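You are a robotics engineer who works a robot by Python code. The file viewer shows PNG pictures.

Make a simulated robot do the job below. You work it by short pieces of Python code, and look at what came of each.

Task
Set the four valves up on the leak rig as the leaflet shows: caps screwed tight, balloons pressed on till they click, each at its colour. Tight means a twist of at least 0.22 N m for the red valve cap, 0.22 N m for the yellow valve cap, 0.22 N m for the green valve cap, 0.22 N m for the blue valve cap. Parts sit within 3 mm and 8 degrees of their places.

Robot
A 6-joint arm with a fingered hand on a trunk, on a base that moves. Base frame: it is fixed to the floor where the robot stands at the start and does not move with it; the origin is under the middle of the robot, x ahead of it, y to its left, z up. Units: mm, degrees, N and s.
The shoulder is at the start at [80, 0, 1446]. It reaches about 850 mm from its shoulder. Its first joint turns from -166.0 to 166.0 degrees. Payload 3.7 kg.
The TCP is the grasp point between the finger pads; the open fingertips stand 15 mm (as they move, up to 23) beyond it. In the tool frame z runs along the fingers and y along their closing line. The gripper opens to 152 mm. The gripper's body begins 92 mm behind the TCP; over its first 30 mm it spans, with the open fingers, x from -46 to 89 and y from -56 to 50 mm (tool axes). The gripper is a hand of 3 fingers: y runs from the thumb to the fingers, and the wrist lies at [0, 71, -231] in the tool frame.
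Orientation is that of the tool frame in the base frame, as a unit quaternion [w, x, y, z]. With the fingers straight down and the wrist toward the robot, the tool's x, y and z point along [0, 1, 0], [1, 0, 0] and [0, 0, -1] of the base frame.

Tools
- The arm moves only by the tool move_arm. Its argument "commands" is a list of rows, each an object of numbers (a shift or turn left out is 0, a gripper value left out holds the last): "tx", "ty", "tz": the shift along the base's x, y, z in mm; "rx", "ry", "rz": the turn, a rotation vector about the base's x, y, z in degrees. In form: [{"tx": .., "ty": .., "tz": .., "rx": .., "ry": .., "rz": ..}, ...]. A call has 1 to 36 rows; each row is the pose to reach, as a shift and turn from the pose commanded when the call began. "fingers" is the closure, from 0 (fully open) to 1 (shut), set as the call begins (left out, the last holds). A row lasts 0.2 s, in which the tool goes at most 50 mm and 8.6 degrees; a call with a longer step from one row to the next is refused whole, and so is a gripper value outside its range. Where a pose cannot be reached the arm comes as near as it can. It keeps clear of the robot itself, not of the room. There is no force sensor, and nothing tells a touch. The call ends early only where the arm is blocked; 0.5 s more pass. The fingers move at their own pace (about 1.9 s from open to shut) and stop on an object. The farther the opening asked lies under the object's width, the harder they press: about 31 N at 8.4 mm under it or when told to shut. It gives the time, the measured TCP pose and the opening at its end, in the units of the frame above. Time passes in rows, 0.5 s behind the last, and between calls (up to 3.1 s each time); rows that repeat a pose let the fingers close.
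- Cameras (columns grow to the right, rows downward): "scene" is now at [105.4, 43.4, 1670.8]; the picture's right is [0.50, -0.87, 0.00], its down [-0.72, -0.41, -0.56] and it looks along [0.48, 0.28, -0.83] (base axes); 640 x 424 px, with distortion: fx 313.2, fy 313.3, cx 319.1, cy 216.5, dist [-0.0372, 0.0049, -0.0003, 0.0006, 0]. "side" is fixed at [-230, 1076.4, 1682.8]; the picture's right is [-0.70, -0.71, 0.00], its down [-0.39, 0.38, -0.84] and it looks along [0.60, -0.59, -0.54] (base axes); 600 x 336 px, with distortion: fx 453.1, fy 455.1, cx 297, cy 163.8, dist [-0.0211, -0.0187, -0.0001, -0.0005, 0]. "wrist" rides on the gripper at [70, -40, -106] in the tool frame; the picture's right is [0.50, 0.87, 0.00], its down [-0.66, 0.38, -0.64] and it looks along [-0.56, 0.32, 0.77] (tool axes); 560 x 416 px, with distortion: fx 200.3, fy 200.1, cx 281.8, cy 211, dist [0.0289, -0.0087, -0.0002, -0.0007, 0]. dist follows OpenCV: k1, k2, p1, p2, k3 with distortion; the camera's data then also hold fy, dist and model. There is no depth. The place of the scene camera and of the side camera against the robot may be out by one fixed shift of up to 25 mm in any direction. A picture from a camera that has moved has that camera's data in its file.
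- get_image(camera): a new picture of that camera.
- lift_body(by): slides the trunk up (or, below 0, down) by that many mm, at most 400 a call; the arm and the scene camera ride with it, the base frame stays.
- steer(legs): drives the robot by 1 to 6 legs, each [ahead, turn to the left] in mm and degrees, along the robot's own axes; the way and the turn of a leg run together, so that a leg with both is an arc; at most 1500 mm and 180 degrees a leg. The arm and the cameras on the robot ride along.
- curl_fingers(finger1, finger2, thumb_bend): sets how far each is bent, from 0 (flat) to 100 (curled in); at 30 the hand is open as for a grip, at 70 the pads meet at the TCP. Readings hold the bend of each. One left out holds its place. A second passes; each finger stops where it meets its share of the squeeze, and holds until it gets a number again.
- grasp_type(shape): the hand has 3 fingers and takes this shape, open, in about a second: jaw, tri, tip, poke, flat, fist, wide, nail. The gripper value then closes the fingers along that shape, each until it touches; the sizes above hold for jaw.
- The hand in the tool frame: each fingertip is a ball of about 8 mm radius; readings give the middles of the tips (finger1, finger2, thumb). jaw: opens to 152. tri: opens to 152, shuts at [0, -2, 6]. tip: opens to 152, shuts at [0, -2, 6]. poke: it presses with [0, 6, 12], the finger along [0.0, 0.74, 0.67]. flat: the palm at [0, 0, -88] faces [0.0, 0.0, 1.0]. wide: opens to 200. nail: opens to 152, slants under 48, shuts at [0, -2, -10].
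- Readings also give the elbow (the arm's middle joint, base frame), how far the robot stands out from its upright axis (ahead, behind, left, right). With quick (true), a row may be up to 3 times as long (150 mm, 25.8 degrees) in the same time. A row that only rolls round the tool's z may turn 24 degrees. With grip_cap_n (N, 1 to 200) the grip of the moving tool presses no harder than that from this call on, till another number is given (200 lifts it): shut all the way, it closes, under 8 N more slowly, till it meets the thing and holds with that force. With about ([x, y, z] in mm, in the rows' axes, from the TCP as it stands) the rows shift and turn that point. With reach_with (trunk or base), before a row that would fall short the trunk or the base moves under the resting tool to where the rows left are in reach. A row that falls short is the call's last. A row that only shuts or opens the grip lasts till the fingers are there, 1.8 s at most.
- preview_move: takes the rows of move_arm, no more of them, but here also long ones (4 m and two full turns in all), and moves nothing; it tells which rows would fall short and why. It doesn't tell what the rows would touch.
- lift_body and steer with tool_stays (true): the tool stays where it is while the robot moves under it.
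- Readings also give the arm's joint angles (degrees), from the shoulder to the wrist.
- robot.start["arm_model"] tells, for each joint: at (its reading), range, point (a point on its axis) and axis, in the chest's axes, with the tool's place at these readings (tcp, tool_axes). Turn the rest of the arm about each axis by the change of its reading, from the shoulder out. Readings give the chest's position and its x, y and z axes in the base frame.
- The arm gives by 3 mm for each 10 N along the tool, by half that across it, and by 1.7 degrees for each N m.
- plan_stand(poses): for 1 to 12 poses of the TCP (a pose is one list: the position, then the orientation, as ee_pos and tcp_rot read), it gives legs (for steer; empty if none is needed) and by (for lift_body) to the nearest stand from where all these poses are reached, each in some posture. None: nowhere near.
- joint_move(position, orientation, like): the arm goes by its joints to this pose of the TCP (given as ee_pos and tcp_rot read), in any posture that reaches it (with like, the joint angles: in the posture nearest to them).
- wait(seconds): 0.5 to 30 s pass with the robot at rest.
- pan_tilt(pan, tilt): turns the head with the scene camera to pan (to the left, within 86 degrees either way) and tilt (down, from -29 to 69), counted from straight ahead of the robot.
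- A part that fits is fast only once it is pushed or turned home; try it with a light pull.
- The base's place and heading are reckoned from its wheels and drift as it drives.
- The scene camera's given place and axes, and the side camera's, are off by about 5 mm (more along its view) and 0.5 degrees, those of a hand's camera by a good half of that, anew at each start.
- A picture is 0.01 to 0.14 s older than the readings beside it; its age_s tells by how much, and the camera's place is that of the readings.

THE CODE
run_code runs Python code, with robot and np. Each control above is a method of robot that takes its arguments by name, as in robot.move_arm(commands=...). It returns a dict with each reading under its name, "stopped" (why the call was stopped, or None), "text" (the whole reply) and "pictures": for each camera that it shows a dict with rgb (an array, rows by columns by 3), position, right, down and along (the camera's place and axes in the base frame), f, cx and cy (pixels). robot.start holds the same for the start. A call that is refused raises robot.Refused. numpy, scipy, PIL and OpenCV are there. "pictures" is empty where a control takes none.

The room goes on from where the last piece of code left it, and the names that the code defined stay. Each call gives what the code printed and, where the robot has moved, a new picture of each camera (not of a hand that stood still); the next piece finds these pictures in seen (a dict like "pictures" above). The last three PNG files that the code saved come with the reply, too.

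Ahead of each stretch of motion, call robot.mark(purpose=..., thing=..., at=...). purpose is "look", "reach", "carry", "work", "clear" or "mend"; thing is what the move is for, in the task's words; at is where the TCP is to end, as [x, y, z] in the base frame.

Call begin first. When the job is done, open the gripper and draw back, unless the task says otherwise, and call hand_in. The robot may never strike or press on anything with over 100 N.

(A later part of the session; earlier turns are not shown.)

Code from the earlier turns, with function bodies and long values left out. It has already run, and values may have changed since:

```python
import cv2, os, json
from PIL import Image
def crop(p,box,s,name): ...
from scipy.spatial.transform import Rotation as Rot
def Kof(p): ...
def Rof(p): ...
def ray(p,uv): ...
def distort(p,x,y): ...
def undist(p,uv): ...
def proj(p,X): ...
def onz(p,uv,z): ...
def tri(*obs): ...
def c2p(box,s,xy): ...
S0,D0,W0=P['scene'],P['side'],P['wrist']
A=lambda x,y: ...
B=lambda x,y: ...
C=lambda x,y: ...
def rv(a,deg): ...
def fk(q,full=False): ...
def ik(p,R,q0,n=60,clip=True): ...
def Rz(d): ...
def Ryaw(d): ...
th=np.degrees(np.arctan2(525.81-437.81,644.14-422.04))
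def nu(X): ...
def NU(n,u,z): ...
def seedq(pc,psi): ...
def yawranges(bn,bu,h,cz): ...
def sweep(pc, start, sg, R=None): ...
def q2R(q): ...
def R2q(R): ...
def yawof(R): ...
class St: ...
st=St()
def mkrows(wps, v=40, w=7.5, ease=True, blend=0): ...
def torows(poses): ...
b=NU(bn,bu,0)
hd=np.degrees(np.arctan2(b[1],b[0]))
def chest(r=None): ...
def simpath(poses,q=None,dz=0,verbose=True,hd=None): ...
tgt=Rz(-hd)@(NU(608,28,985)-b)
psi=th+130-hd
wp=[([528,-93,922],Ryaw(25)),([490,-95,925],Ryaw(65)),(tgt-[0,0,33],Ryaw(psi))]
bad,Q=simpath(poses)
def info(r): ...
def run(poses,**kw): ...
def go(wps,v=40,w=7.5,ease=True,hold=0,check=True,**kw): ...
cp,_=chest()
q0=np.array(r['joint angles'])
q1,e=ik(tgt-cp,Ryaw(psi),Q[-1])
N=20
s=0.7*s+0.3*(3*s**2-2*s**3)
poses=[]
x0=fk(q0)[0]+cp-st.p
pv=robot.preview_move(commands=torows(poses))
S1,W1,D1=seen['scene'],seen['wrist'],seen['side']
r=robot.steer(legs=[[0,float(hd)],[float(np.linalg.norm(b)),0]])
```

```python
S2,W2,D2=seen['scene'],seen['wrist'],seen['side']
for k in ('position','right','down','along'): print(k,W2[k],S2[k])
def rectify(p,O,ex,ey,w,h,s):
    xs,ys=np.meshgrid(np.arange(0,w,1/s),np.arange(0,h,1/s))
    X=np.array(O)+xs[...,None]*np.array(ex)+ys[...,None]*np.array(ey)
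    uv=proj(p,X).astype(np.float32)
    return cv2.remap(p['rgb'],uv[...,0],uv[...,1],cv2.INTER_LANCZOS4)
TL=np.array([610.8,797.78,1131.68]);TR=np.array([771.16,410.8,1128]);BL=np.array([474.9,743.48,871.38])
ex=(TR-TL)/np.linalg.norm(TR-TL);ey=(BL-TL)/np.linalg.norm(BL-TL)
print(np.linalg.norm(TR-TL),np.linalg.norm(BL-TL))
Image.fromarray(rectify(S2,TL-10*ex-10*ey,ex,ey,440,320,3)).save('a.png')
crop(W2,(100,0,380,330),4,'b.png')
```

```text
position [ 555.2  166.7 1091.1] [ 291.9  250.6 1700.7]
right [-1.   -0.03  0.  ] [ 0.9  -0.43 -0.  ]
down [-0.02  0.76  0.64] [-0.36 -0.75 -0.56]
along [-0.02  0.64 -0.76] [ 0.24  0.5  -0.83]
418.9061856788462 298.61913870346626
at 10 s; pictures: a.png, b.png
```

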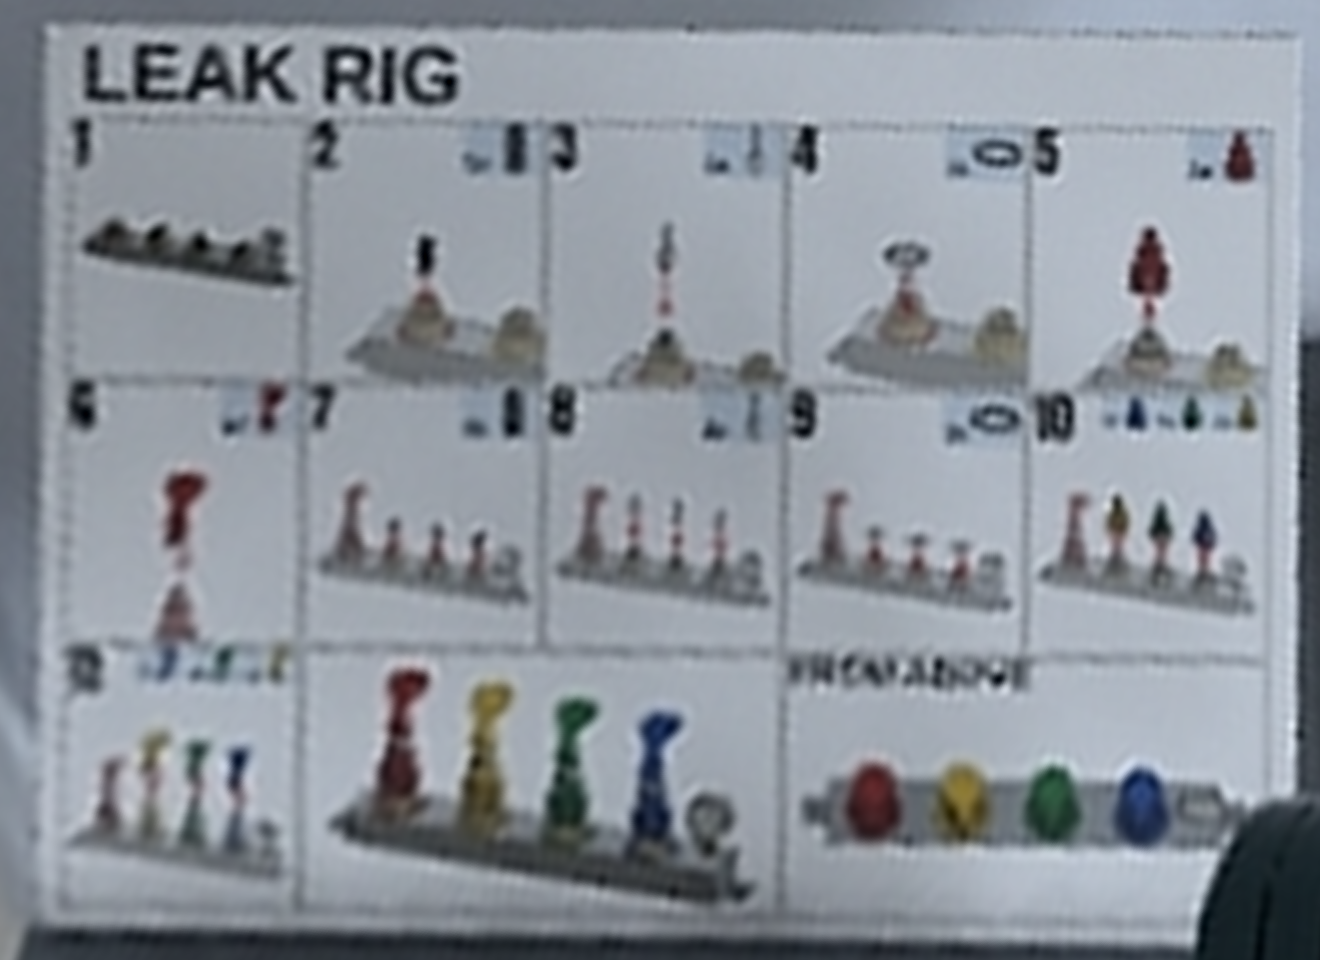

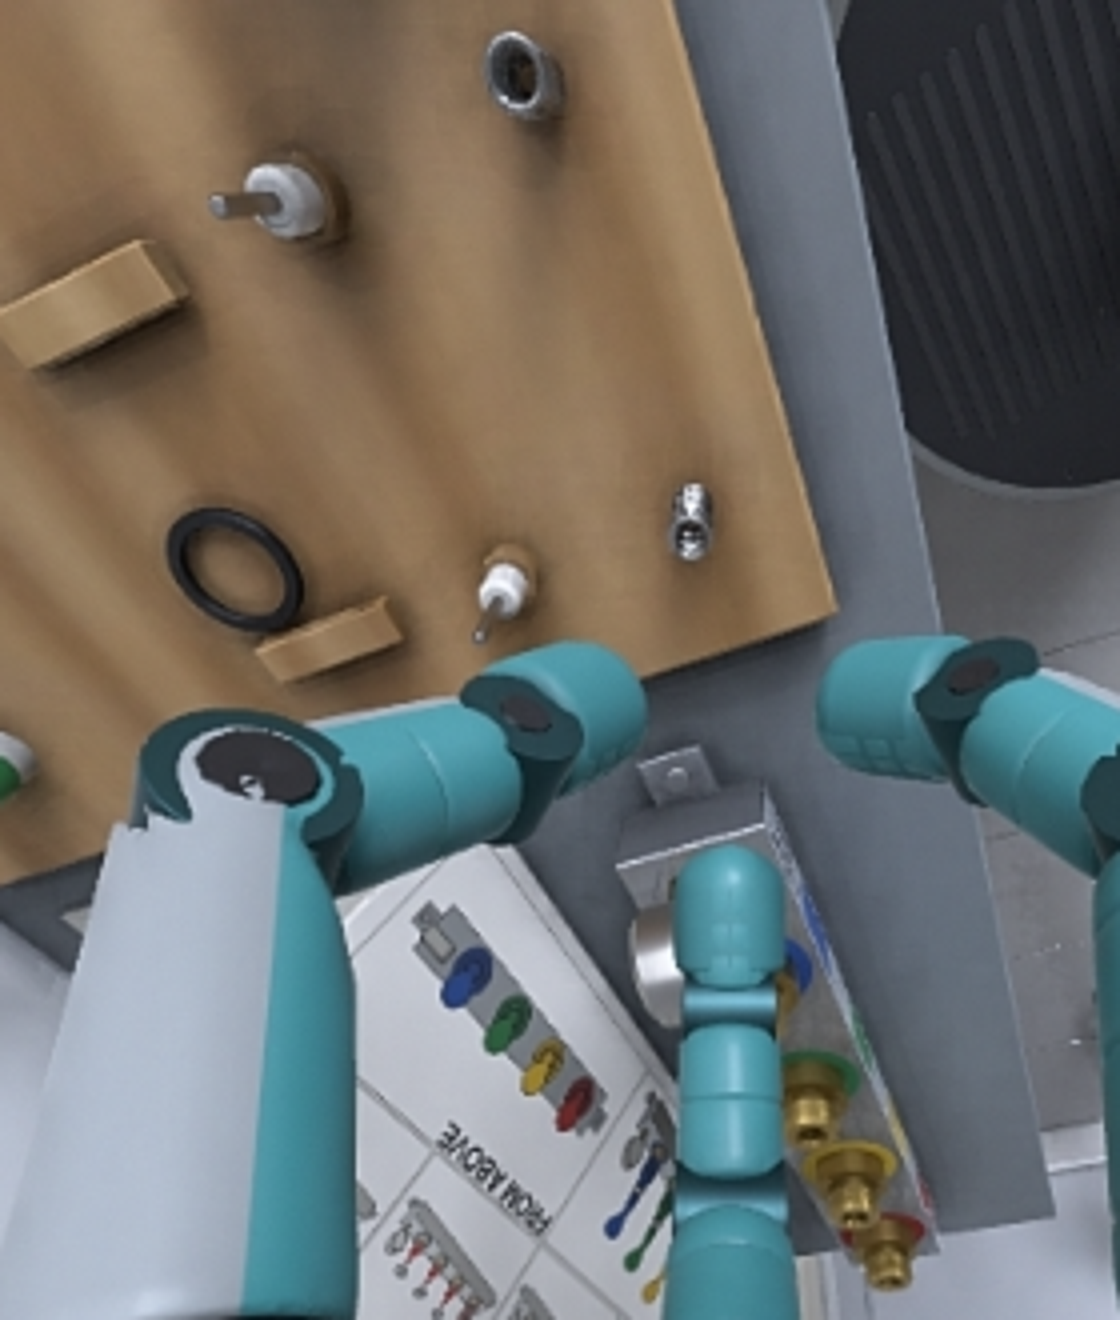

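```python
print(W0['position'],W1['position'],W0['right'],W1['right'],W0['along'],W1['along'])
np.set_printoptions(precision=3)
for r in [robot.start]+st.log:
    w=r['pictures']['wrist'];R=q2R(r['tcp_rot']);print(R.T@(np.array(w['position'])-r['ee_pos']),(Rof(w)@R).round(4).tolist())
R=q2R(st.last['tcp_rot']);print(R.T@(np.array(W2['position'])-st.last['ee_pos']),(Rof(W2)@R).round(4).tolist())
print(open('now.json').read()[:1500]); print(os.listdir('pics'))
crop(W2,(200,100,360,260),7,'a.png')
crop(W2,(110,0,270,110),7,'b.png')
```

```text
[ 488.1  -22.9 1028.8] [ 486.6  -23.7 1057.8] [0.87 0.5  0.  ] [ 0.87  0.5  -0.  ] [ 0.32 -0.56 -0.77] [ 0.32 -0.56 -0.77]
[  70.4  -40.5 -106.8] [[0.5, 0.866, -0.0002], [-0.6626, 0.3824, -0.644], [-0.5577, 0.3221, 0.765]]
Traceback (most recent call last):
  File "code11", line 5, in <module>
    w=r['pictures']['wrist'];R=q2R(r['tcp_rot']);print(R.T@(np.array(w['position'])-r['ee_pos']),(Rof(w)@R).round(4).tolist())
      ~~~~~~~~~~~~~^^^^^^^^^
KeyError: 'wrist'
at 10 s; pictures: none, as the robot has not moved
```

```python
print(st.log[0]['pictures'].keys())
R=q2R(st.last['tcp_rot']);print(R.T@(np.array(W2['position'])-st.last['ee_pos']),(Rof(W2)@R).round(4).tolist())
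g=robot.get_image(camera='wrist'); print(g.keys()); print(g['text']); print(g['pictures']['wrist']['position'],W2['position'],np.abs(g['pictures']['wrist']['rgb'].astype(int)-W2['rgb']).mean())
crop(W2,(200,100,360,260),7,'a.png')
crop(W2,(110,0,270,110),7,'b.png')
```

```text
dict_keys([])
[  70.156  -39.099 -106.92 ] [[0.4979, 0.8672, -0.002], [-0.6629, 0.3791, -0.6456], [-0.5592, 0.3228, 0.7636]]
dict_keys(['stopped', 'text', 'taken', 'pictures'])
taken
[ 555.2  166.7 1091.1] [ 555.2  166.7 1091.1] 2.841294642857143
at 10 s; pictures: a.png, b.png
```

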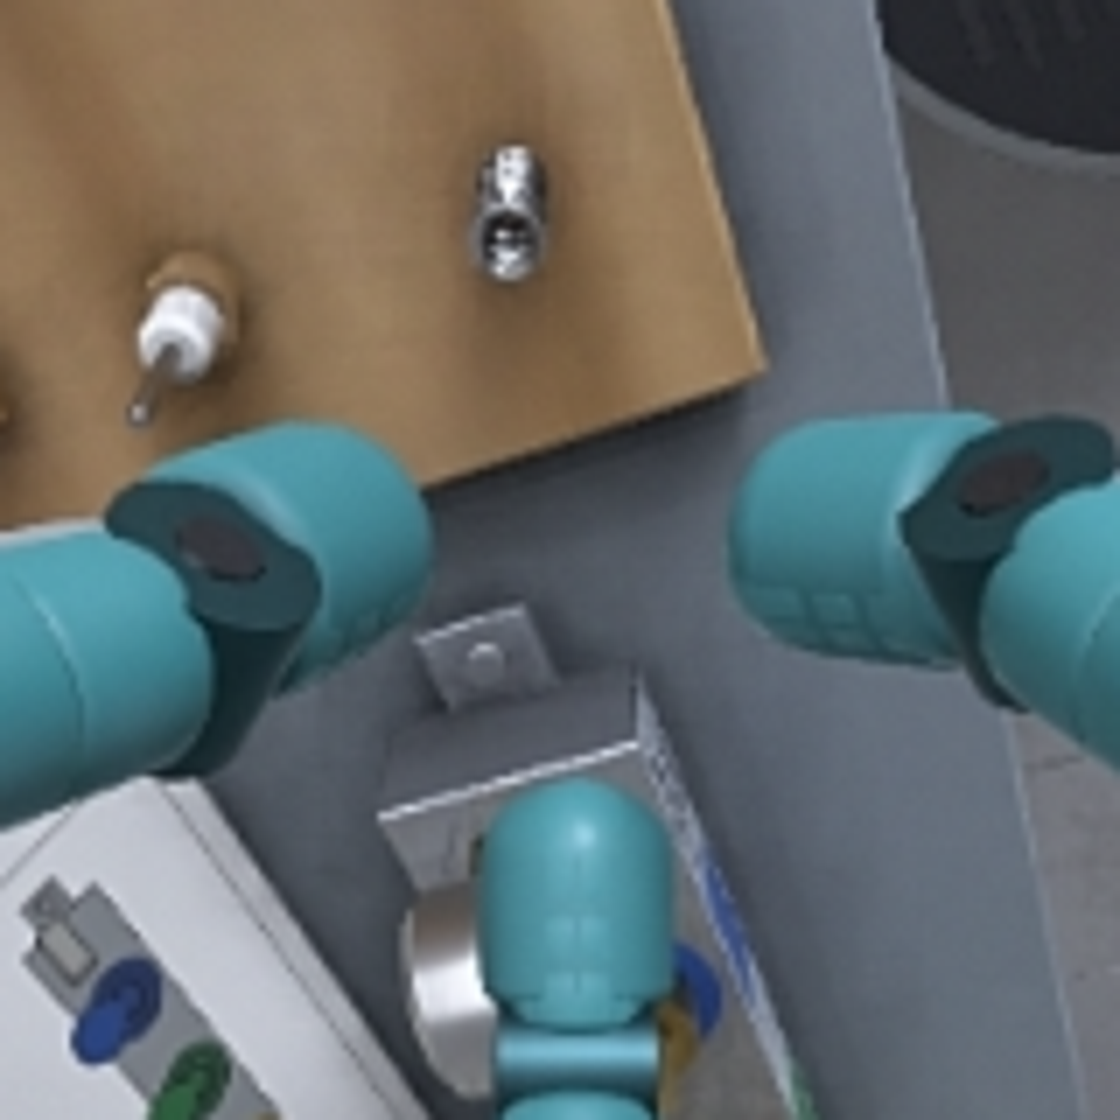

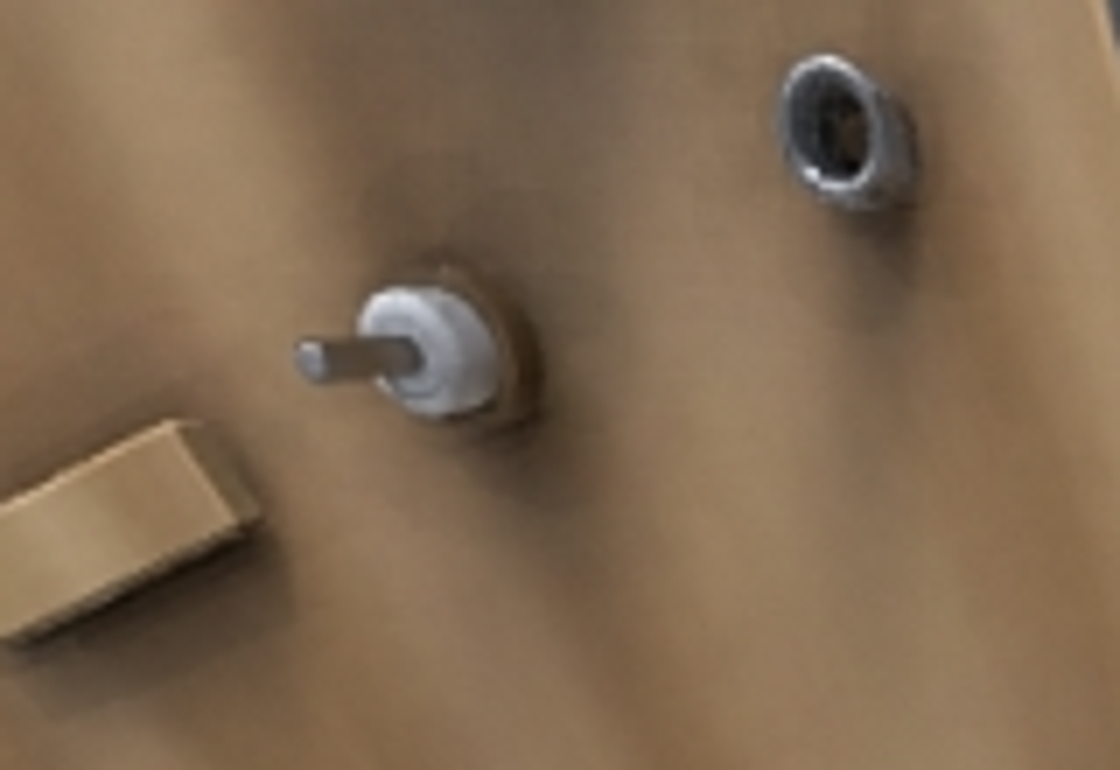

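```python
BH=34.4; BP=np.array([229.3,155.5,0])
st.p=BP+Rz(BH)@tgt; st.R=Ryaw(psi+BH); print(st.p,psi+BH)
def chest(r=None):
    r=r or st.last
    return np.array([BP[0],BP[1],r['chest position'][2]]),Rz(BH)
def simpath(poses,q=None,dz=0,verbose=True):
    cp,cR=chest(); cp=cp+[0,0,dz]
    q=np.array(st.last['joint angles'] if q is None else q,float);bad=[];Q=[]
    for i,(p,R) in enumerate(poses):
        q,e=ik(cR.T@(p-cp),cR.T@R,q,40);Q.append(q)
        if e>0.5: bad.append((i,round(float(e),1)))
    Q=np.array(Q)
    if verbose: print('bad',bad,'min',Q.min(0).round(),'max',Q.max(0).round(),'end',Q[-1].round())
    return bad,Q
HE0t=np.array([70.0,-40.2,-106.3]); HE0R=np.array([[0.5,0.866,0],[-0.6626,0.3824,-0.644],[-0.5577,0.3221,0.765]])
u_,s_,v_=np.linalg.svd(HE0R);HE0R=u_@v_
HE=np.zeros(6)
def camat(p,R,he=None,rgb=None):
    he=HE if he is None else he
    Rc=HE0R@Rot.from_rotvec(np.radians(he[3:])).as_matrix().T@R.T
    return dict(position=p+R@(HE0t+he[:3]),right=Rc[0],down=Rc[1],along=Rc[2],f=W0['f'],fy=W0['fy'],cx=W0['cx'],cy=W0['cy'],dist=W0['dist'],rgb=rgb)
V={}
def snap(name,n=4):
    ims=[robot.get_image(camera='wrist')['pictures']['wrist'] for i in range(n)]
    rgb=np.mean([i['rgb'] for i in ims],0).round().astype(np.uint8); g=ims[-1]
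    Rg=Rof(g).T@HE0R; pg=np.array(g['position'])-Rg@HE0t
    r=st.last; cp,cR=chest(); xf,Rf=fk(np.array(r['joint angles']))
    V[name]=dict(p=st.p.copy(),R=st.R.copy(),rgb=rgb,pe=np.array(r['ee_pos']),Re=q2R(r['tcp_rot']),pg=pg,Rg=Rg,given=g,open=r['opening'],tips=np.array(r['fingertips']))
    dr=lambda R:np.degrees(Rot.from_matrix(R@st.R.T).as_rotvec()).round(2)
    print(name,'ee-cmd',(V[name]['pe']-st.p).round(1),dr(V[name]['Re']),'cam-cmd',(pg-st.p).round(1),dr(Rg),'fk-cmd',(cR@xf+cp-st.p).round(1),dr(cR@Rf))
    return name
def cam(name,he=None):
    v=V[name]; return camat(v.get('pa',v['p']),v.get('Ra',v['R']),he,v['rgb'])
def circ(c,r,n=72,R=np.eye(3)):
    a=np.linspace(0,2*np.pi,n+1); return np.array(c,float)+np.c_[r*np.cos(a),r*np.sin(a),0*a]@R.T
def view(c,ctr,half,s,name=None,curves=(),pts=(),gain=1.0,grid=True):
    if isinstance(c,str): c=cam(c)
    if len(ctr)==3: ctr=proj(c,ctr)
    hx,hy=(half,half) if np.isscalar(half) else half
    x0,y0=int(round(ctr[0]-hx)),int(round(ctr[1]-hy))
    im=Image.fromarray(c['rgb']).crop((x0,y0,x0+2*hx,y0+2*hy)).resize((2*hx*s,2*hy*s),Image.BICUBIC)
    im=np.clip(255*(np.array(im)/255.)**(1/gain),0,255).astype(np.uint8).copy()
    f=lambda uv:((uv-[x0,y0]+.5)*s-.5)
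    cols=[(255,0,0),(0,255,0),(255,0,255),(0,200,255),(255,255,0)]
    for i,cu in enumerate(curves):
        q=f(proj(c,cu))
        for a in q[::2]: cv2.circle(im,(int(a[0]*16),int(a[1]*16)),16,cols[i%5],-1,cv2.LINE_AA,4)
    for i,X in enumerate(pts):
        a=f(proj(c,X) if len(X)==3 else np.array(X)); cv2.drawMarker(im,(int(round(a[0])),int(round(a[1]))),cols[i%5],cv2.MARKER_CROSS,12,1)
    if grid:
        step=10 if s>=5 else 20
        for x in range((x0//step+1)*step,x0+2*hx,step):
            X=int((x-x0+.5)*s-.5);cv2.line(im,(X,0),(X,8),(255,255,0),1);cv2.putText(im,str(x),(X-14,22),0,0.42,(255,255,0),1,cv2.LINE_AA)
        for y in range((y0//step+1)*step,y0+2*hy,step):
            Y=int((y-y0+.5)*s-.5);cv2.line(im,(0,Y),(8,Y),(255,255,0),1);cv2.putText(im,str(y),(10,Y+4),0,0.42,(255,255,0),1,cv2.LINE_AA)
    if name: Image.fromarray(im).save(name); print(name,'origin',(x0,y0),'scale',s)
    return im
snap('h1'); c=cam('h1')
a_=lambda x,y:c2p((200,100),7,(x,y)); b_=lambda x,y:c2p((110,0),7,(x,y))
for z in (868,872):
  print(z,'sp1 base',onz(c,a_(513,180),z),'top',[onz(c,a_(508,243),z+h) for h in (20,25)],'sp2 base',onz(c,b_(866,150),z),'top',[onz(c,b_(826,123),z+h) for h in (20,25)])
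  print('board corner',onz(c,a_(765,368),z),'pin1 top',[onz(c,a_(138,412),z+h) for h in (45,55)],'pin2 top',[onz(c,b_(313,360),z+h) for h in (45,55)])
print('tips',proj(camat(np.zeros(3),np.eye(3)),V['h1']['tips']))
print(tri((c,a_(765,368)),(S0,C(92,675)),(D0,c2p((235,105),8,(640,712)))))
print(tri((c,a_(138,412)),(D0,c2p((235,105),8,(478,492)))),tri((c,b_(313,360)),(D0,c2p((235,105),8,(568,385)))))
print(tri((c,a_(508,243)),(D0,c2p((235,105),8,(613,568)))),tri((c,b_(826,123)),(D0,c2p((235,105),8,(693,455)))))
print(tri((W0,c2p((400,0),5,(488,770))),(W1,(468,138))))
tp=[st.p+st.R@t for t in V['h1']['tips']]
Rc=Rof(c)
view('h1',(282,190),(70,70),7,'a.png',curves=[circ(t,8,72,Rc.T) for t in tp],pts=tp+[st.p])
```

```text
[554.286 247.347 985.   ] 151.5593209879072
h1 ee-cmd [-0.3 -0.4 -0.9] [-0.06  0.1   0.03] cam-cmd [-1.3  0.2 -0.1] [ 0.06  0.21 -0.1 ] fk-cmd [-0.6  0.4  0.4] [0.   0.16 0.03]
868 sp1 base [563.932 235.21  868.   ] top [array([563.986, 237.68 , 888.   ]), array([563.797, 235.933, 893.   ])] sp2 base [595.327 156.574 868.   ] top [array([595.684, 155.601, 888.   ]), array([594.715, 155.872, 893.   ])]
board corner [522.069 263.993 868.   ] pin1 top [array([613.253, 253.06 , 913.   ]), array([610.058, 248.214, 923.   ])] pin2 top [array([643.548, 175.386, 913.   ]), array([638.655, 174.896, 923.   ])]
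872 sp1 base [563.795 233.982 872.   ] top [array([563.835, 236.283, 892.   ]), array([563.646, 234.536, 897.   ])] sp2 base [594.628 156.755 872.   ] top [array([594.909, 155.818, 892.   ]), array([593.94, 156.09, 897.  ])]
board corner [522.683 262.249 872.   ] pin1 top [array([611.975, 251.122, 917.   ]), array([608.781, 246.275, 927.   ])] pin2 top [array([641.591, 175.19 , 917.   ]), array([636.698, 174.7  , 927.   ])]
tips [[315.203 180.348]
 [281.144 222.349]
 [249.211 179.871]]
(array([516.862, 274.32 , 861.719]), [7.92, 9.56, 3.61])
(array([616.648, 256.795, 907.531]), [1.75, 1.75]) (array([647.343, 176.275, 908.253]), [1.46, 1.46])
(array([563.994, 237.247, 889.374]), [0.07, 0.07]) (array([596.142, 156.274, 889.698]), [0.97, 0.97])
(array([637.736,  -2.422, 903.353]), [0.16, 0.16])
a.png origin (212, 120) scale 7
at 10 s; pictures: a.png
```

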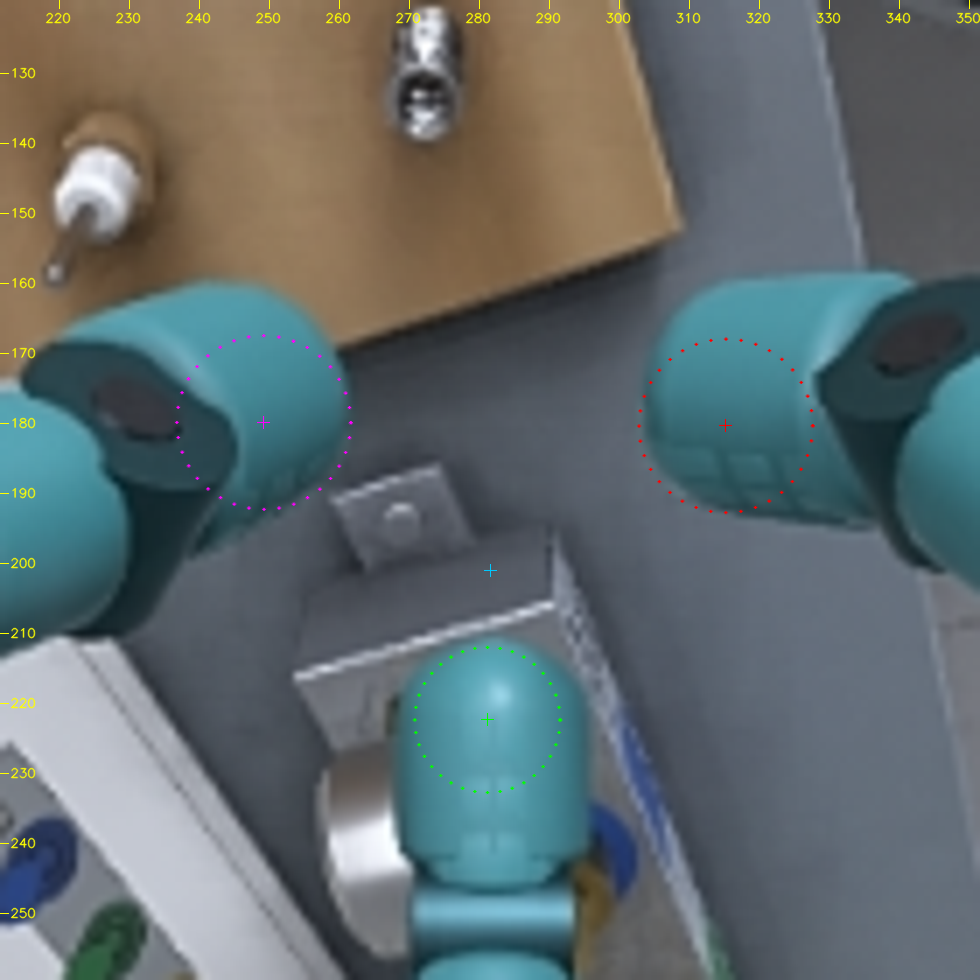

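```python
robot.mark(purpose='reach',thing='spring for the red valve',at=[564,236,898])
r=go([([564,236,930],st.R)],v=30); snap('h2')
view('h2',(250,130),(130,110),4,'a.png')
view('h2',(282,165),(40,40),12,'b.png')
```

```text
t 10.6 stopped None ee [562.1, 234.4, 931.1] cmd [564. 236. 930.] yaw 130.0 open 34.0 bend [61.0, 61.0, 61.0] q [15.7, -13.4, 0.0, 116.5, -29.1, -75.5, -132.5] chest [228.1, 154.4, 1476.4]
h2 ee-cmd [-1.9 -1.6  1.1] [-0.06  0.1   0.03] cam-cmd [-1.8 -0.5 -1. ] [-0.02  0.17 -0.11] fk-cmd [-0.7  0.8  0.7] [-0.01  0.11 -0.  ]
a.png origin (120, 20) scale 4
b.png origin (242, 125) scale 12
at 11 s; pictures: scene, wrist, side, a.png, b.png
```

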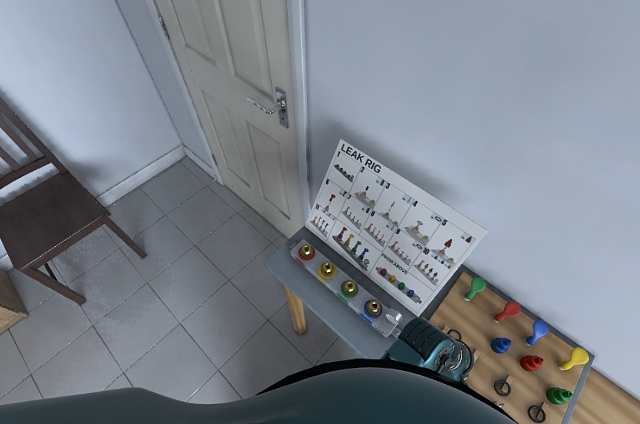

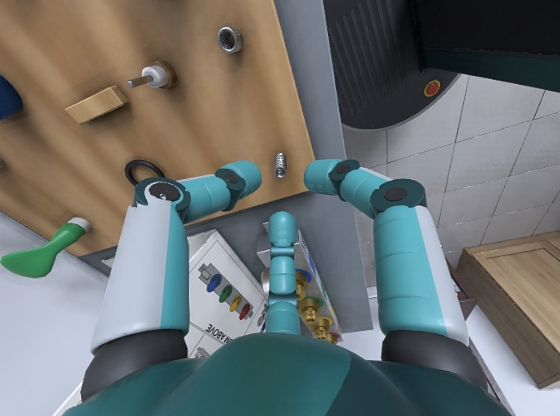

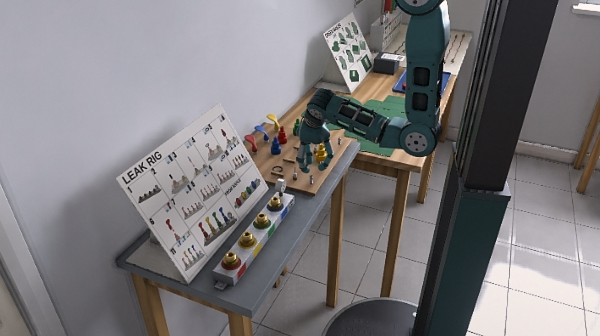

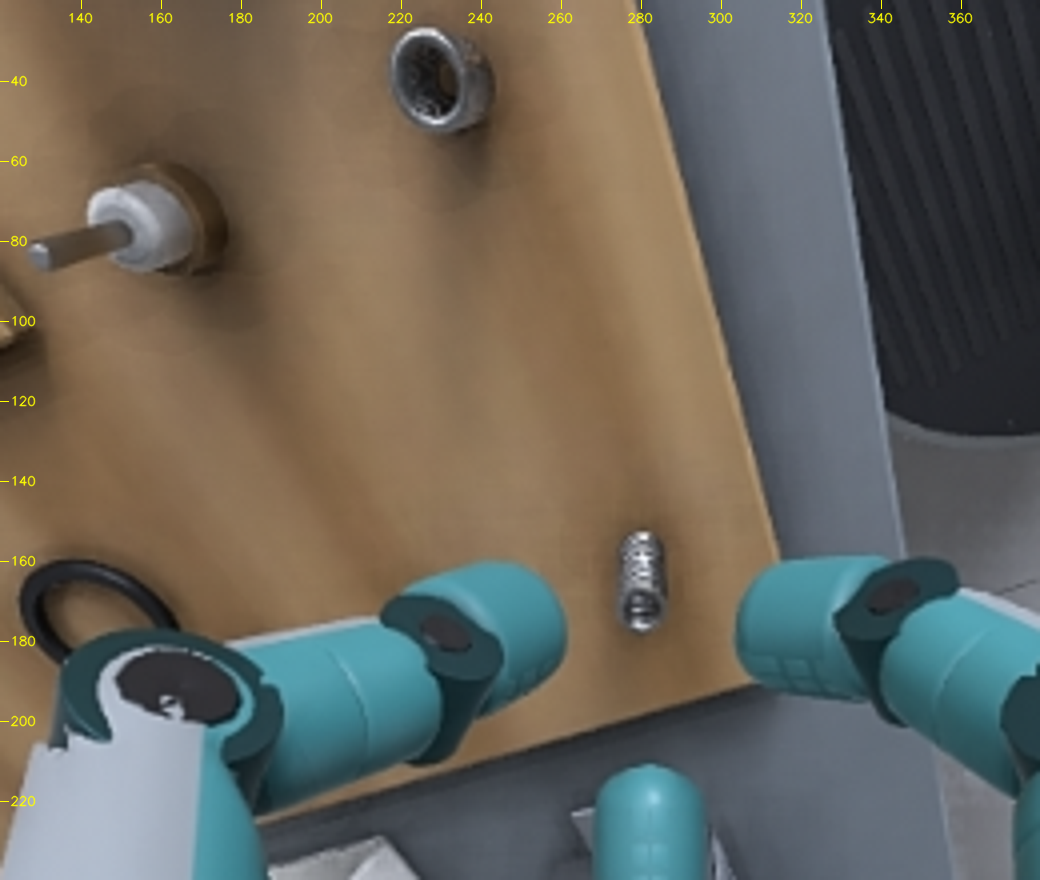

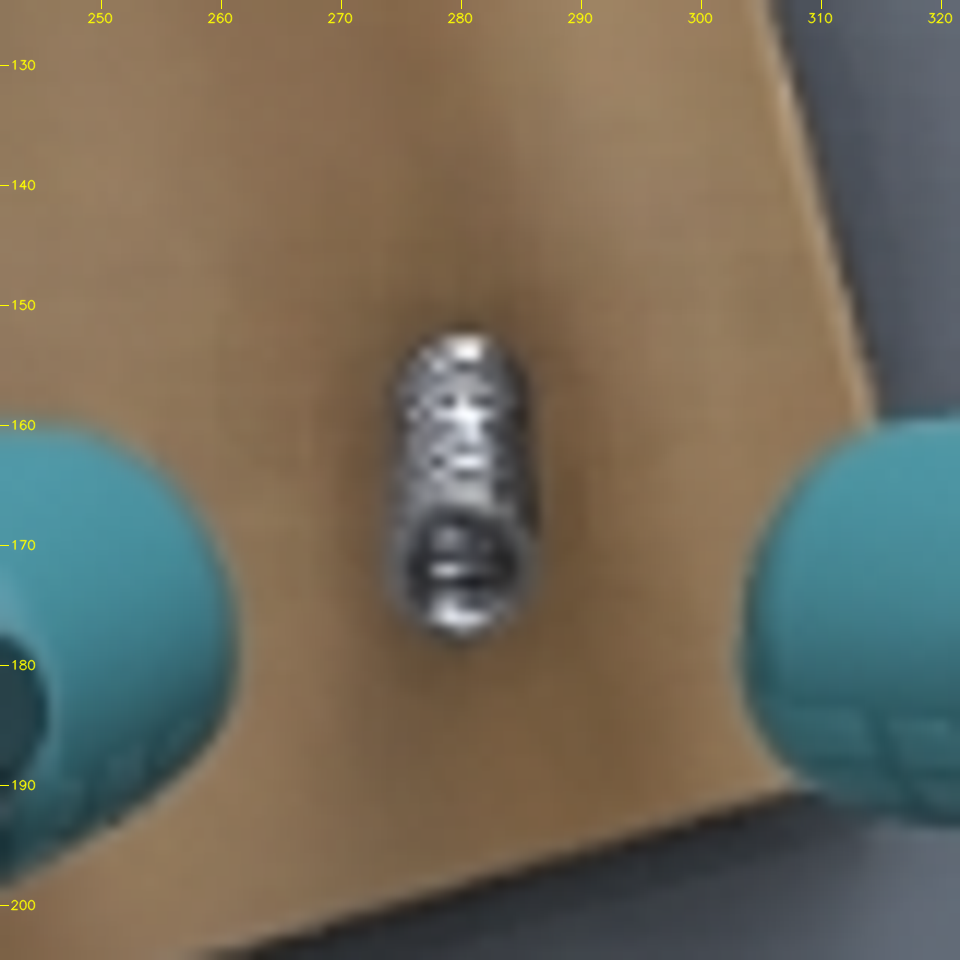

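```python
c1,c2=cam('h1'),cam('h2')
e_=lambda x,y:c2p((120,20),4,(x,y)); f_=lambda x,y:c2p((242,125),12,(x,y))
print('sp1 top',tri((c1,a_(508,243)),(c2,f_(462,568))))
print('sp2 top',tri((c1,b_(826,123)),(c2,e_(426,78))))
print('pin2 top',tri((c1,b_(313,360)),(c2,e_(41,256))))
print('sp1 base',tri((c1,a_(513,182)),(c2,f_(465,395))))
X=tri((c1,a_(508,243)),(c2,f_(462,568)))[0]
ims=[]
for n in ('h1','h2'):
    ims.append(view(n,X-[0,0,10],22,12,curves=[circ(X,5.2),circ(X-[0,0,25],5.2)]))
Image.fromarray(np.hstack(ims)).save('a.png')
ims=[]
for z in (862,866,870):
    O=np.array([500,310,z]);ra=[rectify(c,O,[1,0,0],[0,-1,0],220,200,2.4) for c in (c1,c2)]
    g=[cv2.cvtColor(a,cv2.COLOR_RGB2GRAY) for a in ra]
    ims.append(np.dstack([g[0],g[1],g[1]]))
Image.fromarray(np.hstack(ims)).save('b.png')
```

```text
sp1 top (array([564.627, 238.374, 886.426]), [0.59, 0.59])
sp2 top (array([594.096, 156.064, 898.874]), [0.52, 0.52])
pin2 top (array([643.493, 175.187, 913.458]), [0.24, 0.24])
sp1 base (array([564.694, 238.415, 858.955]), [0.47, 0.47])
at 11 s; pictures: a.png, b.png
```

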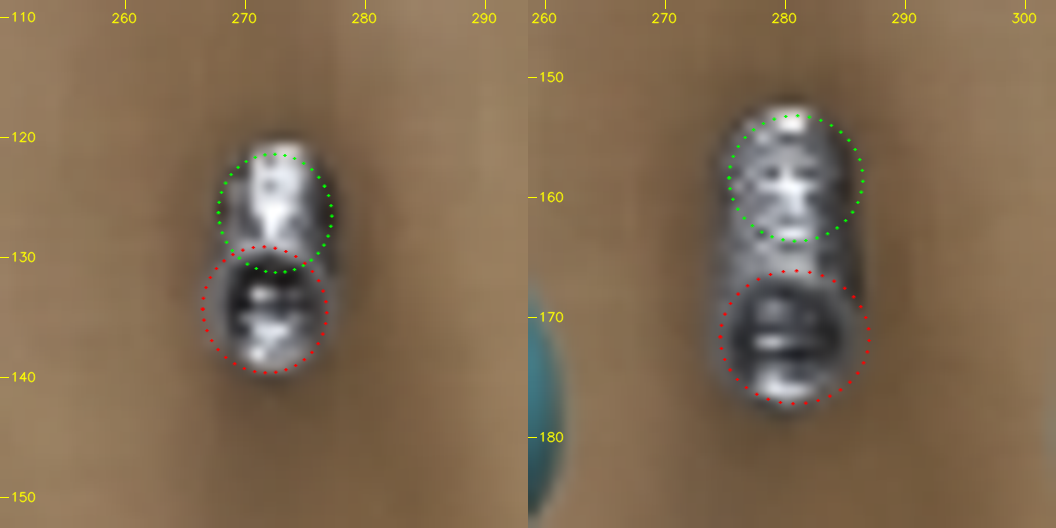

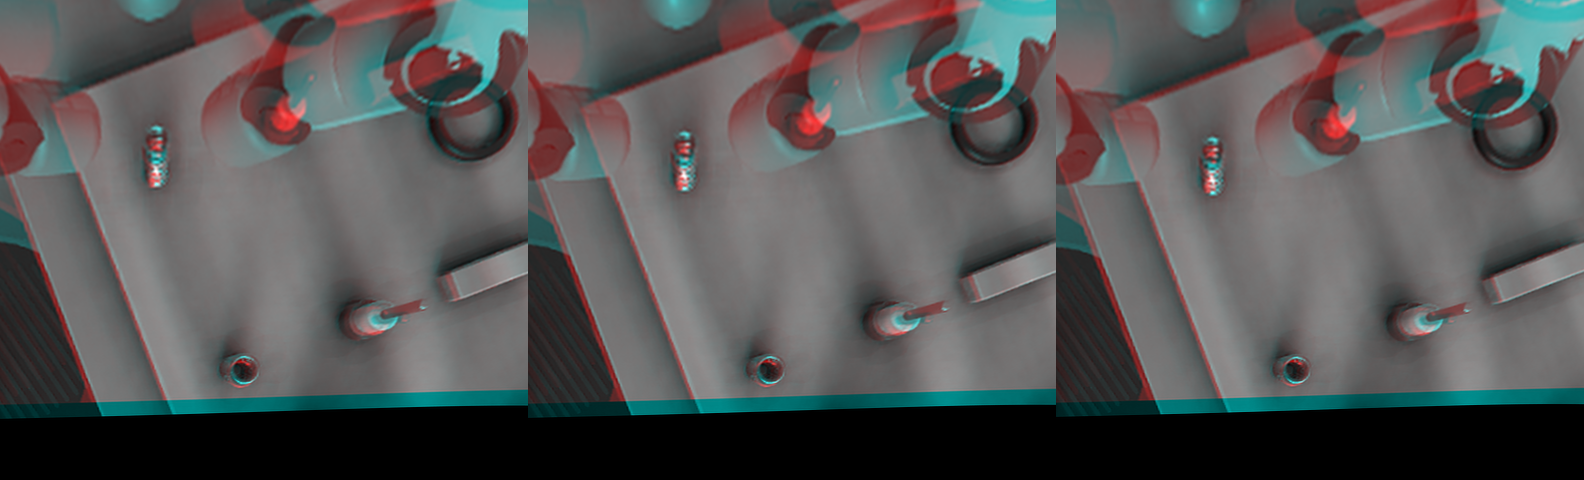

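```python
def gray(a): return cv2.cvtColor(a,cv2.COLOR_RGB2GRAY).astype(np.float32)
def sample(c,X,img=None):
    uv=proj(c,X).astype(np.float32); sh=uv.shape[:-1]
    from scipy.ndimage import map_coordinates
    img=c['rgb'] if img is None else img
    if img.ndim==2: return map_coordinates(img.astype(np.float32),[uv[...,1],uv[...,0]],order=1,mode='nearest')
    return np.stack([map_coordinates(img[...,k].astype(np.float32),[uv[...,1],uv[...,0]],order=1,mode='nearest') for k in range(3)],-1)
Image.fromarray(np.vstack([np.hstack([view('h1',(160,135),(160,135),4,grid=True)]),])).save('a.png')
view('h2',(160,140),(160,140),4,'b.png')
```

```text
b.png origin (0, 0) scale 4
at 11 s; pictures: a.png, b.png
```

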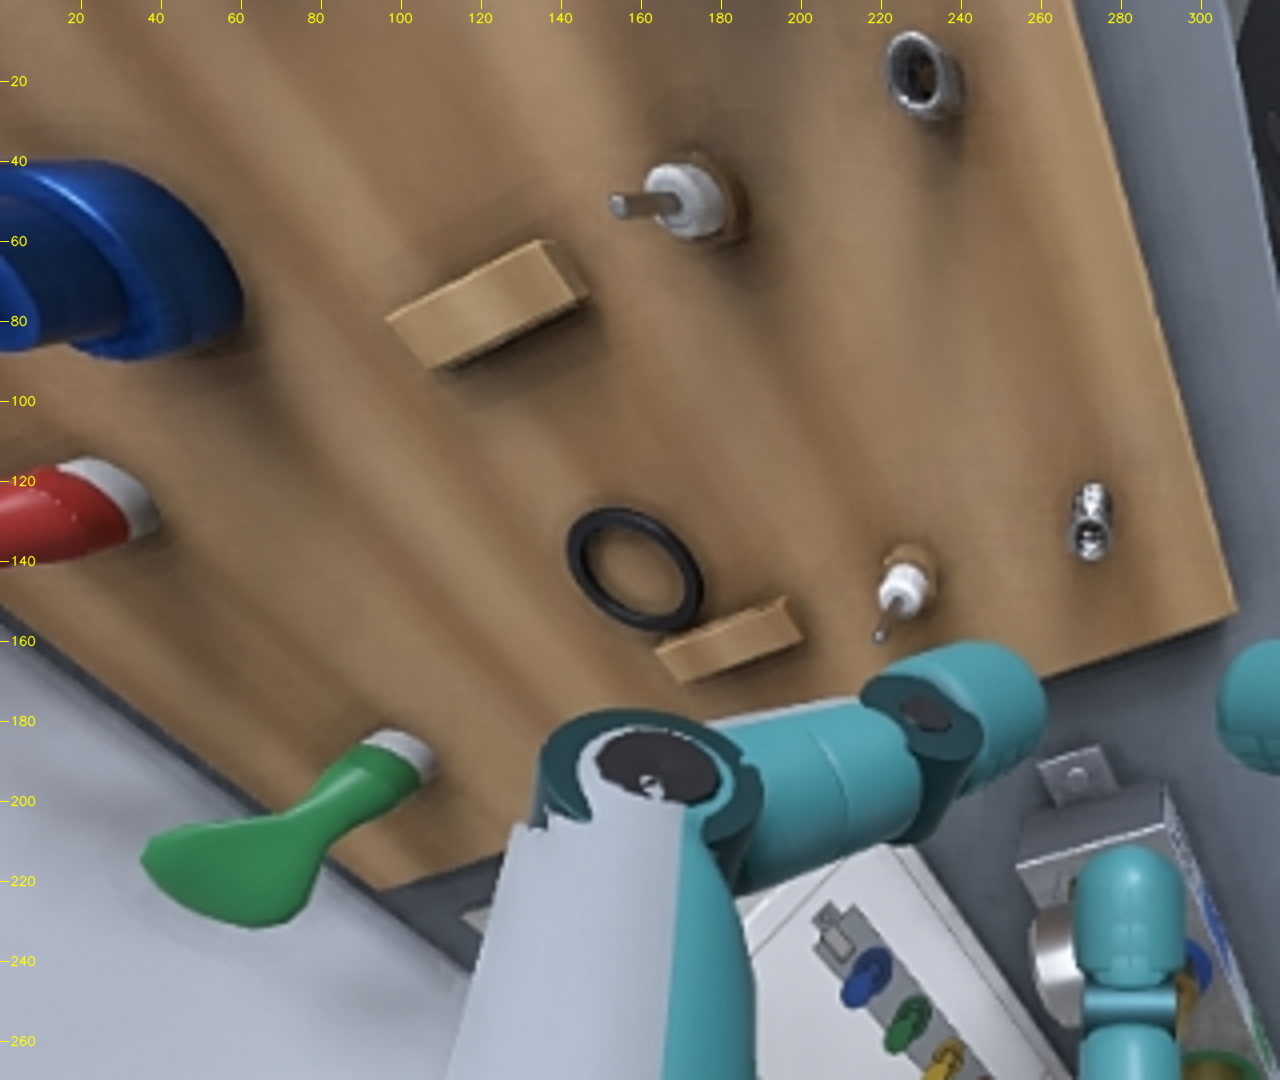

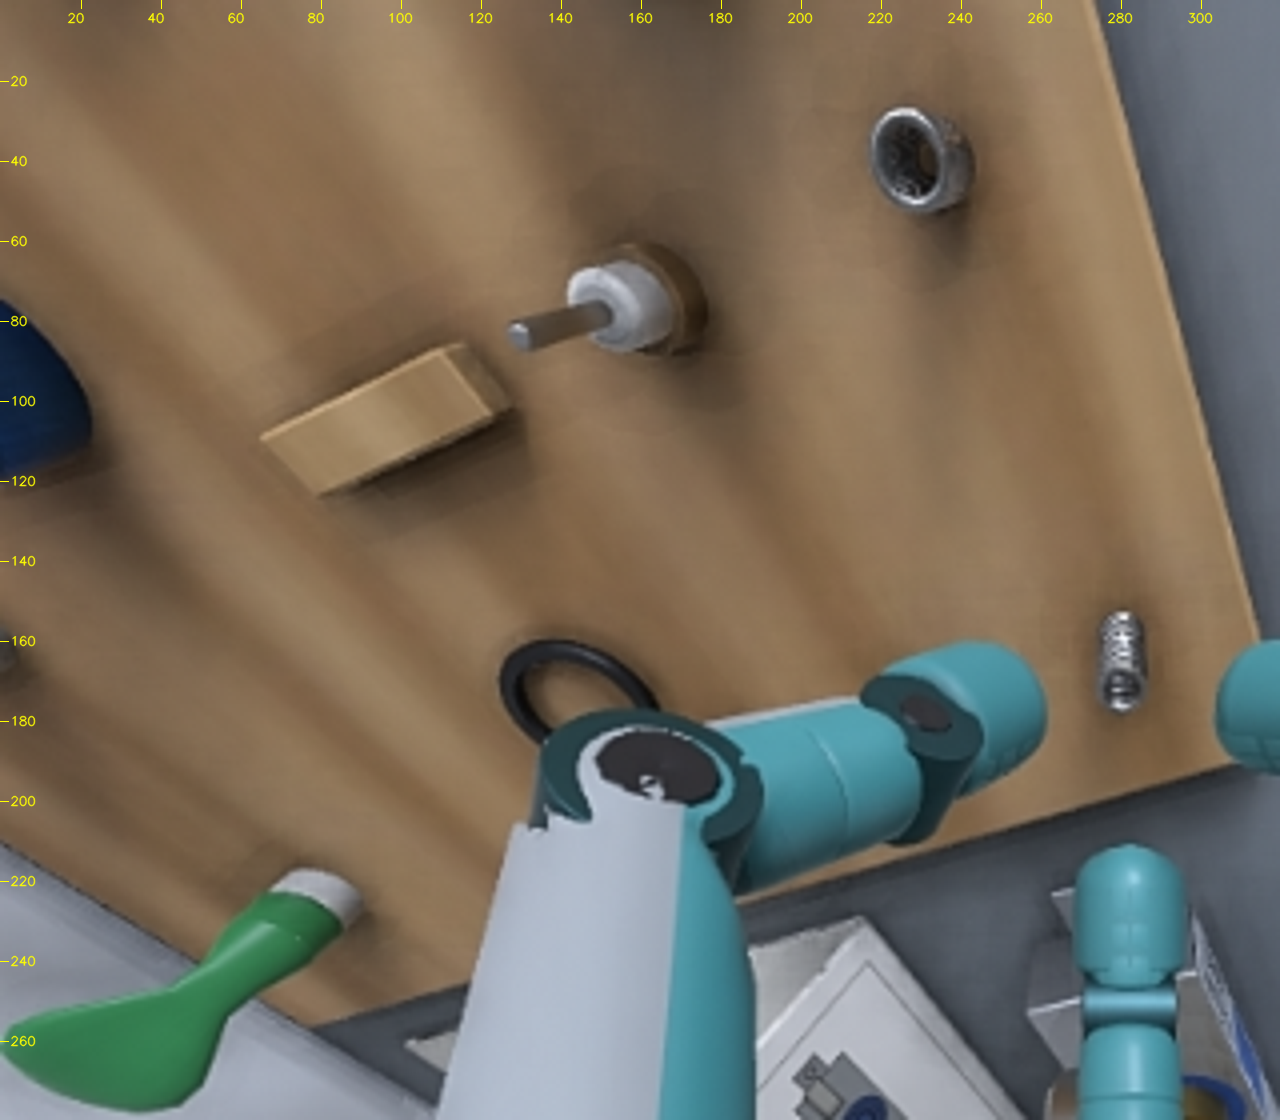

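```python
g_=lambda x,y:c2p((0,0),4,(x,y))
for n,a,b_2 in [('ridge TL',(387,319),(260,437)),('ridge BL',(433,370),(318,496)),('ridge TR',(537,240),(440,348)),('ridge BR',(574,295),(493,418)),('ridge BR low',(589,293),(514,407)),('board back corner',(381,891),(309,1027)),('leaf corner',(886,844),(862,916)),('stand corner',(462,916),(405,1043))]:
    print(n,*tri((c1,g_(*a)),(c2,g_(*b_2))))
from scipy.ndimage import gaussian_filter
xs,ys=np.meshgrid(np.arange(530,830,1.5),np.arange(120,340,1.5))
def boardmask(c,X):
    col=sample(c,X);uv=proj(c,X)
    m=(col[...,0]>col[...,2]+25)&(col[...,0]>col[...,1]+10)&(col[...,1]>col[...,2]+10)&(uv[...,0]>2)&(uv[...,1]>2)&(uv[...,0]<557)&(uv[...,1]<413)
    return cv2.erode(m.astype(np.uint8),np.ones((9,9)))>0
X=np.dstack([xs,ys,0*xs+864]);m=boardmask(c1,X)&boardmask(c2,X)
for cx,cy,rr in [(690,190,35),(643,175,22),(665,270,35)]: m&=np.hypot(xs-cx,ys-cy)>rr
G1,G2=gaussian_filter(gray(c1['rgb']),1),gaussian_filter(gray(c2['rgb']),1)
def hp(a,m): 
    w=gaussian_filter(m.astype(float),8); return (a-gaussian_filter(a*m,8)/np.maximum(w,1e-3))[m]
for z in range(854,878,2):
    X=np.dstack([xs,ys,0*xs+z]);a,b2=hp(sample(c1,X,G1),m),hp(sample(c2,X,G2),m);print(z,round(np.corrcoef(a,b2)[0,1],5),end='; ')
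```

```text
ridge TL [720.848 198.747 875.824] [0.38, 0.38]
ridge BL [713.681 207.756 879.053] [0.48, 0.48]
ridge TR [680.168 183.198 877.836] [0.31, 0.31]
ridge BR [674.003 192.346 881.841] [0.06, 0.06]
ridge BR low [676.533 193.006 871.377] [0.12, 0.12]
board back corner [835.699 387.896 864.343] [0.53, 0.53]
leaf corner [701.276 482.946 716.083] [6.19, 6.19]
stand corner [826.118 413.376 852.169] [0.62, 0.62]
854 0.86486; 856 0.8976; 858 0.9228; 860 0.94057; 862 0.9558; 864 0.96815; 866 0.97736; 868 0.98249; 870 0.98108; 872 0.95861; 874 0.92365; 876 0.89446;
at 11 s; pictures: none, as the robot has not moved
```

```python
cw=camat(np.zeros(3),np.eye(3),rgb=W0['rgb'])
tp=[np.array([72.8,42,6.3]),np.array([-72.8,42,6.3]),np.array([0,-84,6.3])]
def sph(c,X,r):
    d=X-c['position'];d/=np.linalg.norm(d);a=np.cross(d,[0.3,0.2,1]);a/=np.linalg.norm(a);b=np.cross(d,a)
    return circ(X,r,72,np.c_[a,b,d])
Image.fromarray(np.hstack([view(cw,t,30,8,curves=[sph(cw,t,8)],pts=[t]) for t in tp])).save('a.png')
for z in (866,868,870):
  for c,bb,tt in ((c1,a_(513,182),a_(508,243)),(c2,f_(465,395),f_(462,568))):
    Bs=onz(c,bb,z); hs=np.arange(15,35,.25); d=[np.linalg.norm(onz(c,tt,z+h)[:2]-Bs[:2]) for h in hs]; print(z,Bs,hs[np.argmin(d)],min(d).round(2))
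```

```text
866 [564.001 236.118 866.   ] 26.5 0.19
866 [565.18  235.241 866.   ] 26.25 0.08
868 [563.933 235.502 868.   ] 26.25 0.18
868 [565.189 234.302 868.   ] 26.0 0.06
870 [563.864 234.885 870.   ] 26.0 0.18
870 [565.199 233.363 870.   ] 25.75 0.06
at 11 s; pictures: a.png
```

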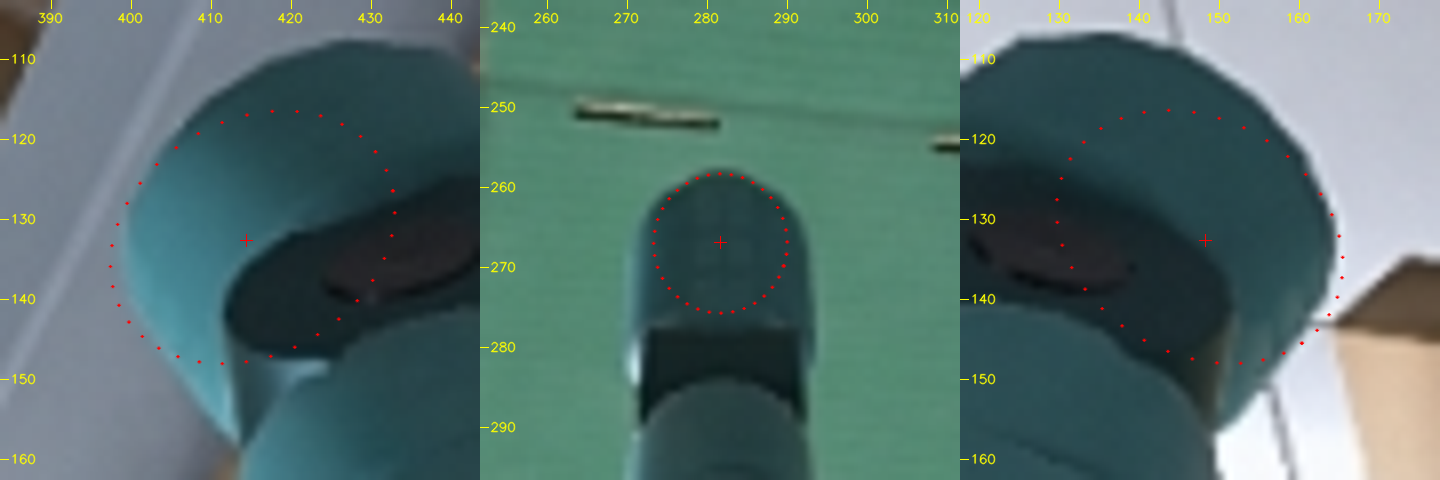

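```python
r=go([([565.6,234.6,895],st.R)],v=20,fingers=0.85); snap('h3')
print(r['fingertips'])
X=np.array([565.6,234.6,894])
view('h3',(282,195),(45,45),11,'a.png',curves=[circ(X,5.2),circ(X-[0,0,26],5.2)]+[sph(cam('h3'),st.p+st.R@t,8) for t in V['h3']['tips']])
```

```text
t 11.7 stopped None ee [565.0, 233.1, 896.7] cmd [565.6 234.6 895. ] yaw 130.0 open 23.5 bend [66.0, 66.0, 64.0] q [16.2, -13.3, 0.0, 108.9, -30.1, -68.7, -129.0] chest [227.8, 154.7, 1476.3]
h3 ee-cmd [-0.6 -1.5  1.7] [-0.06  0.1   0.03] cam-cmd [-2.3 -0.4  0.1] [-0.03  0.1  -0.15] fk-cmd [-0.   0.9  1. ] [ 0.01  0.06 -0.04]
[[15.2, 9.3, 4.7], [-14.8, 9.0, 5.0], [-0.5, -19.3, 6.1]]
a.png origin (237, 150) scale 11
at 12 s; pictures: scene, wrist, side, a.png
```

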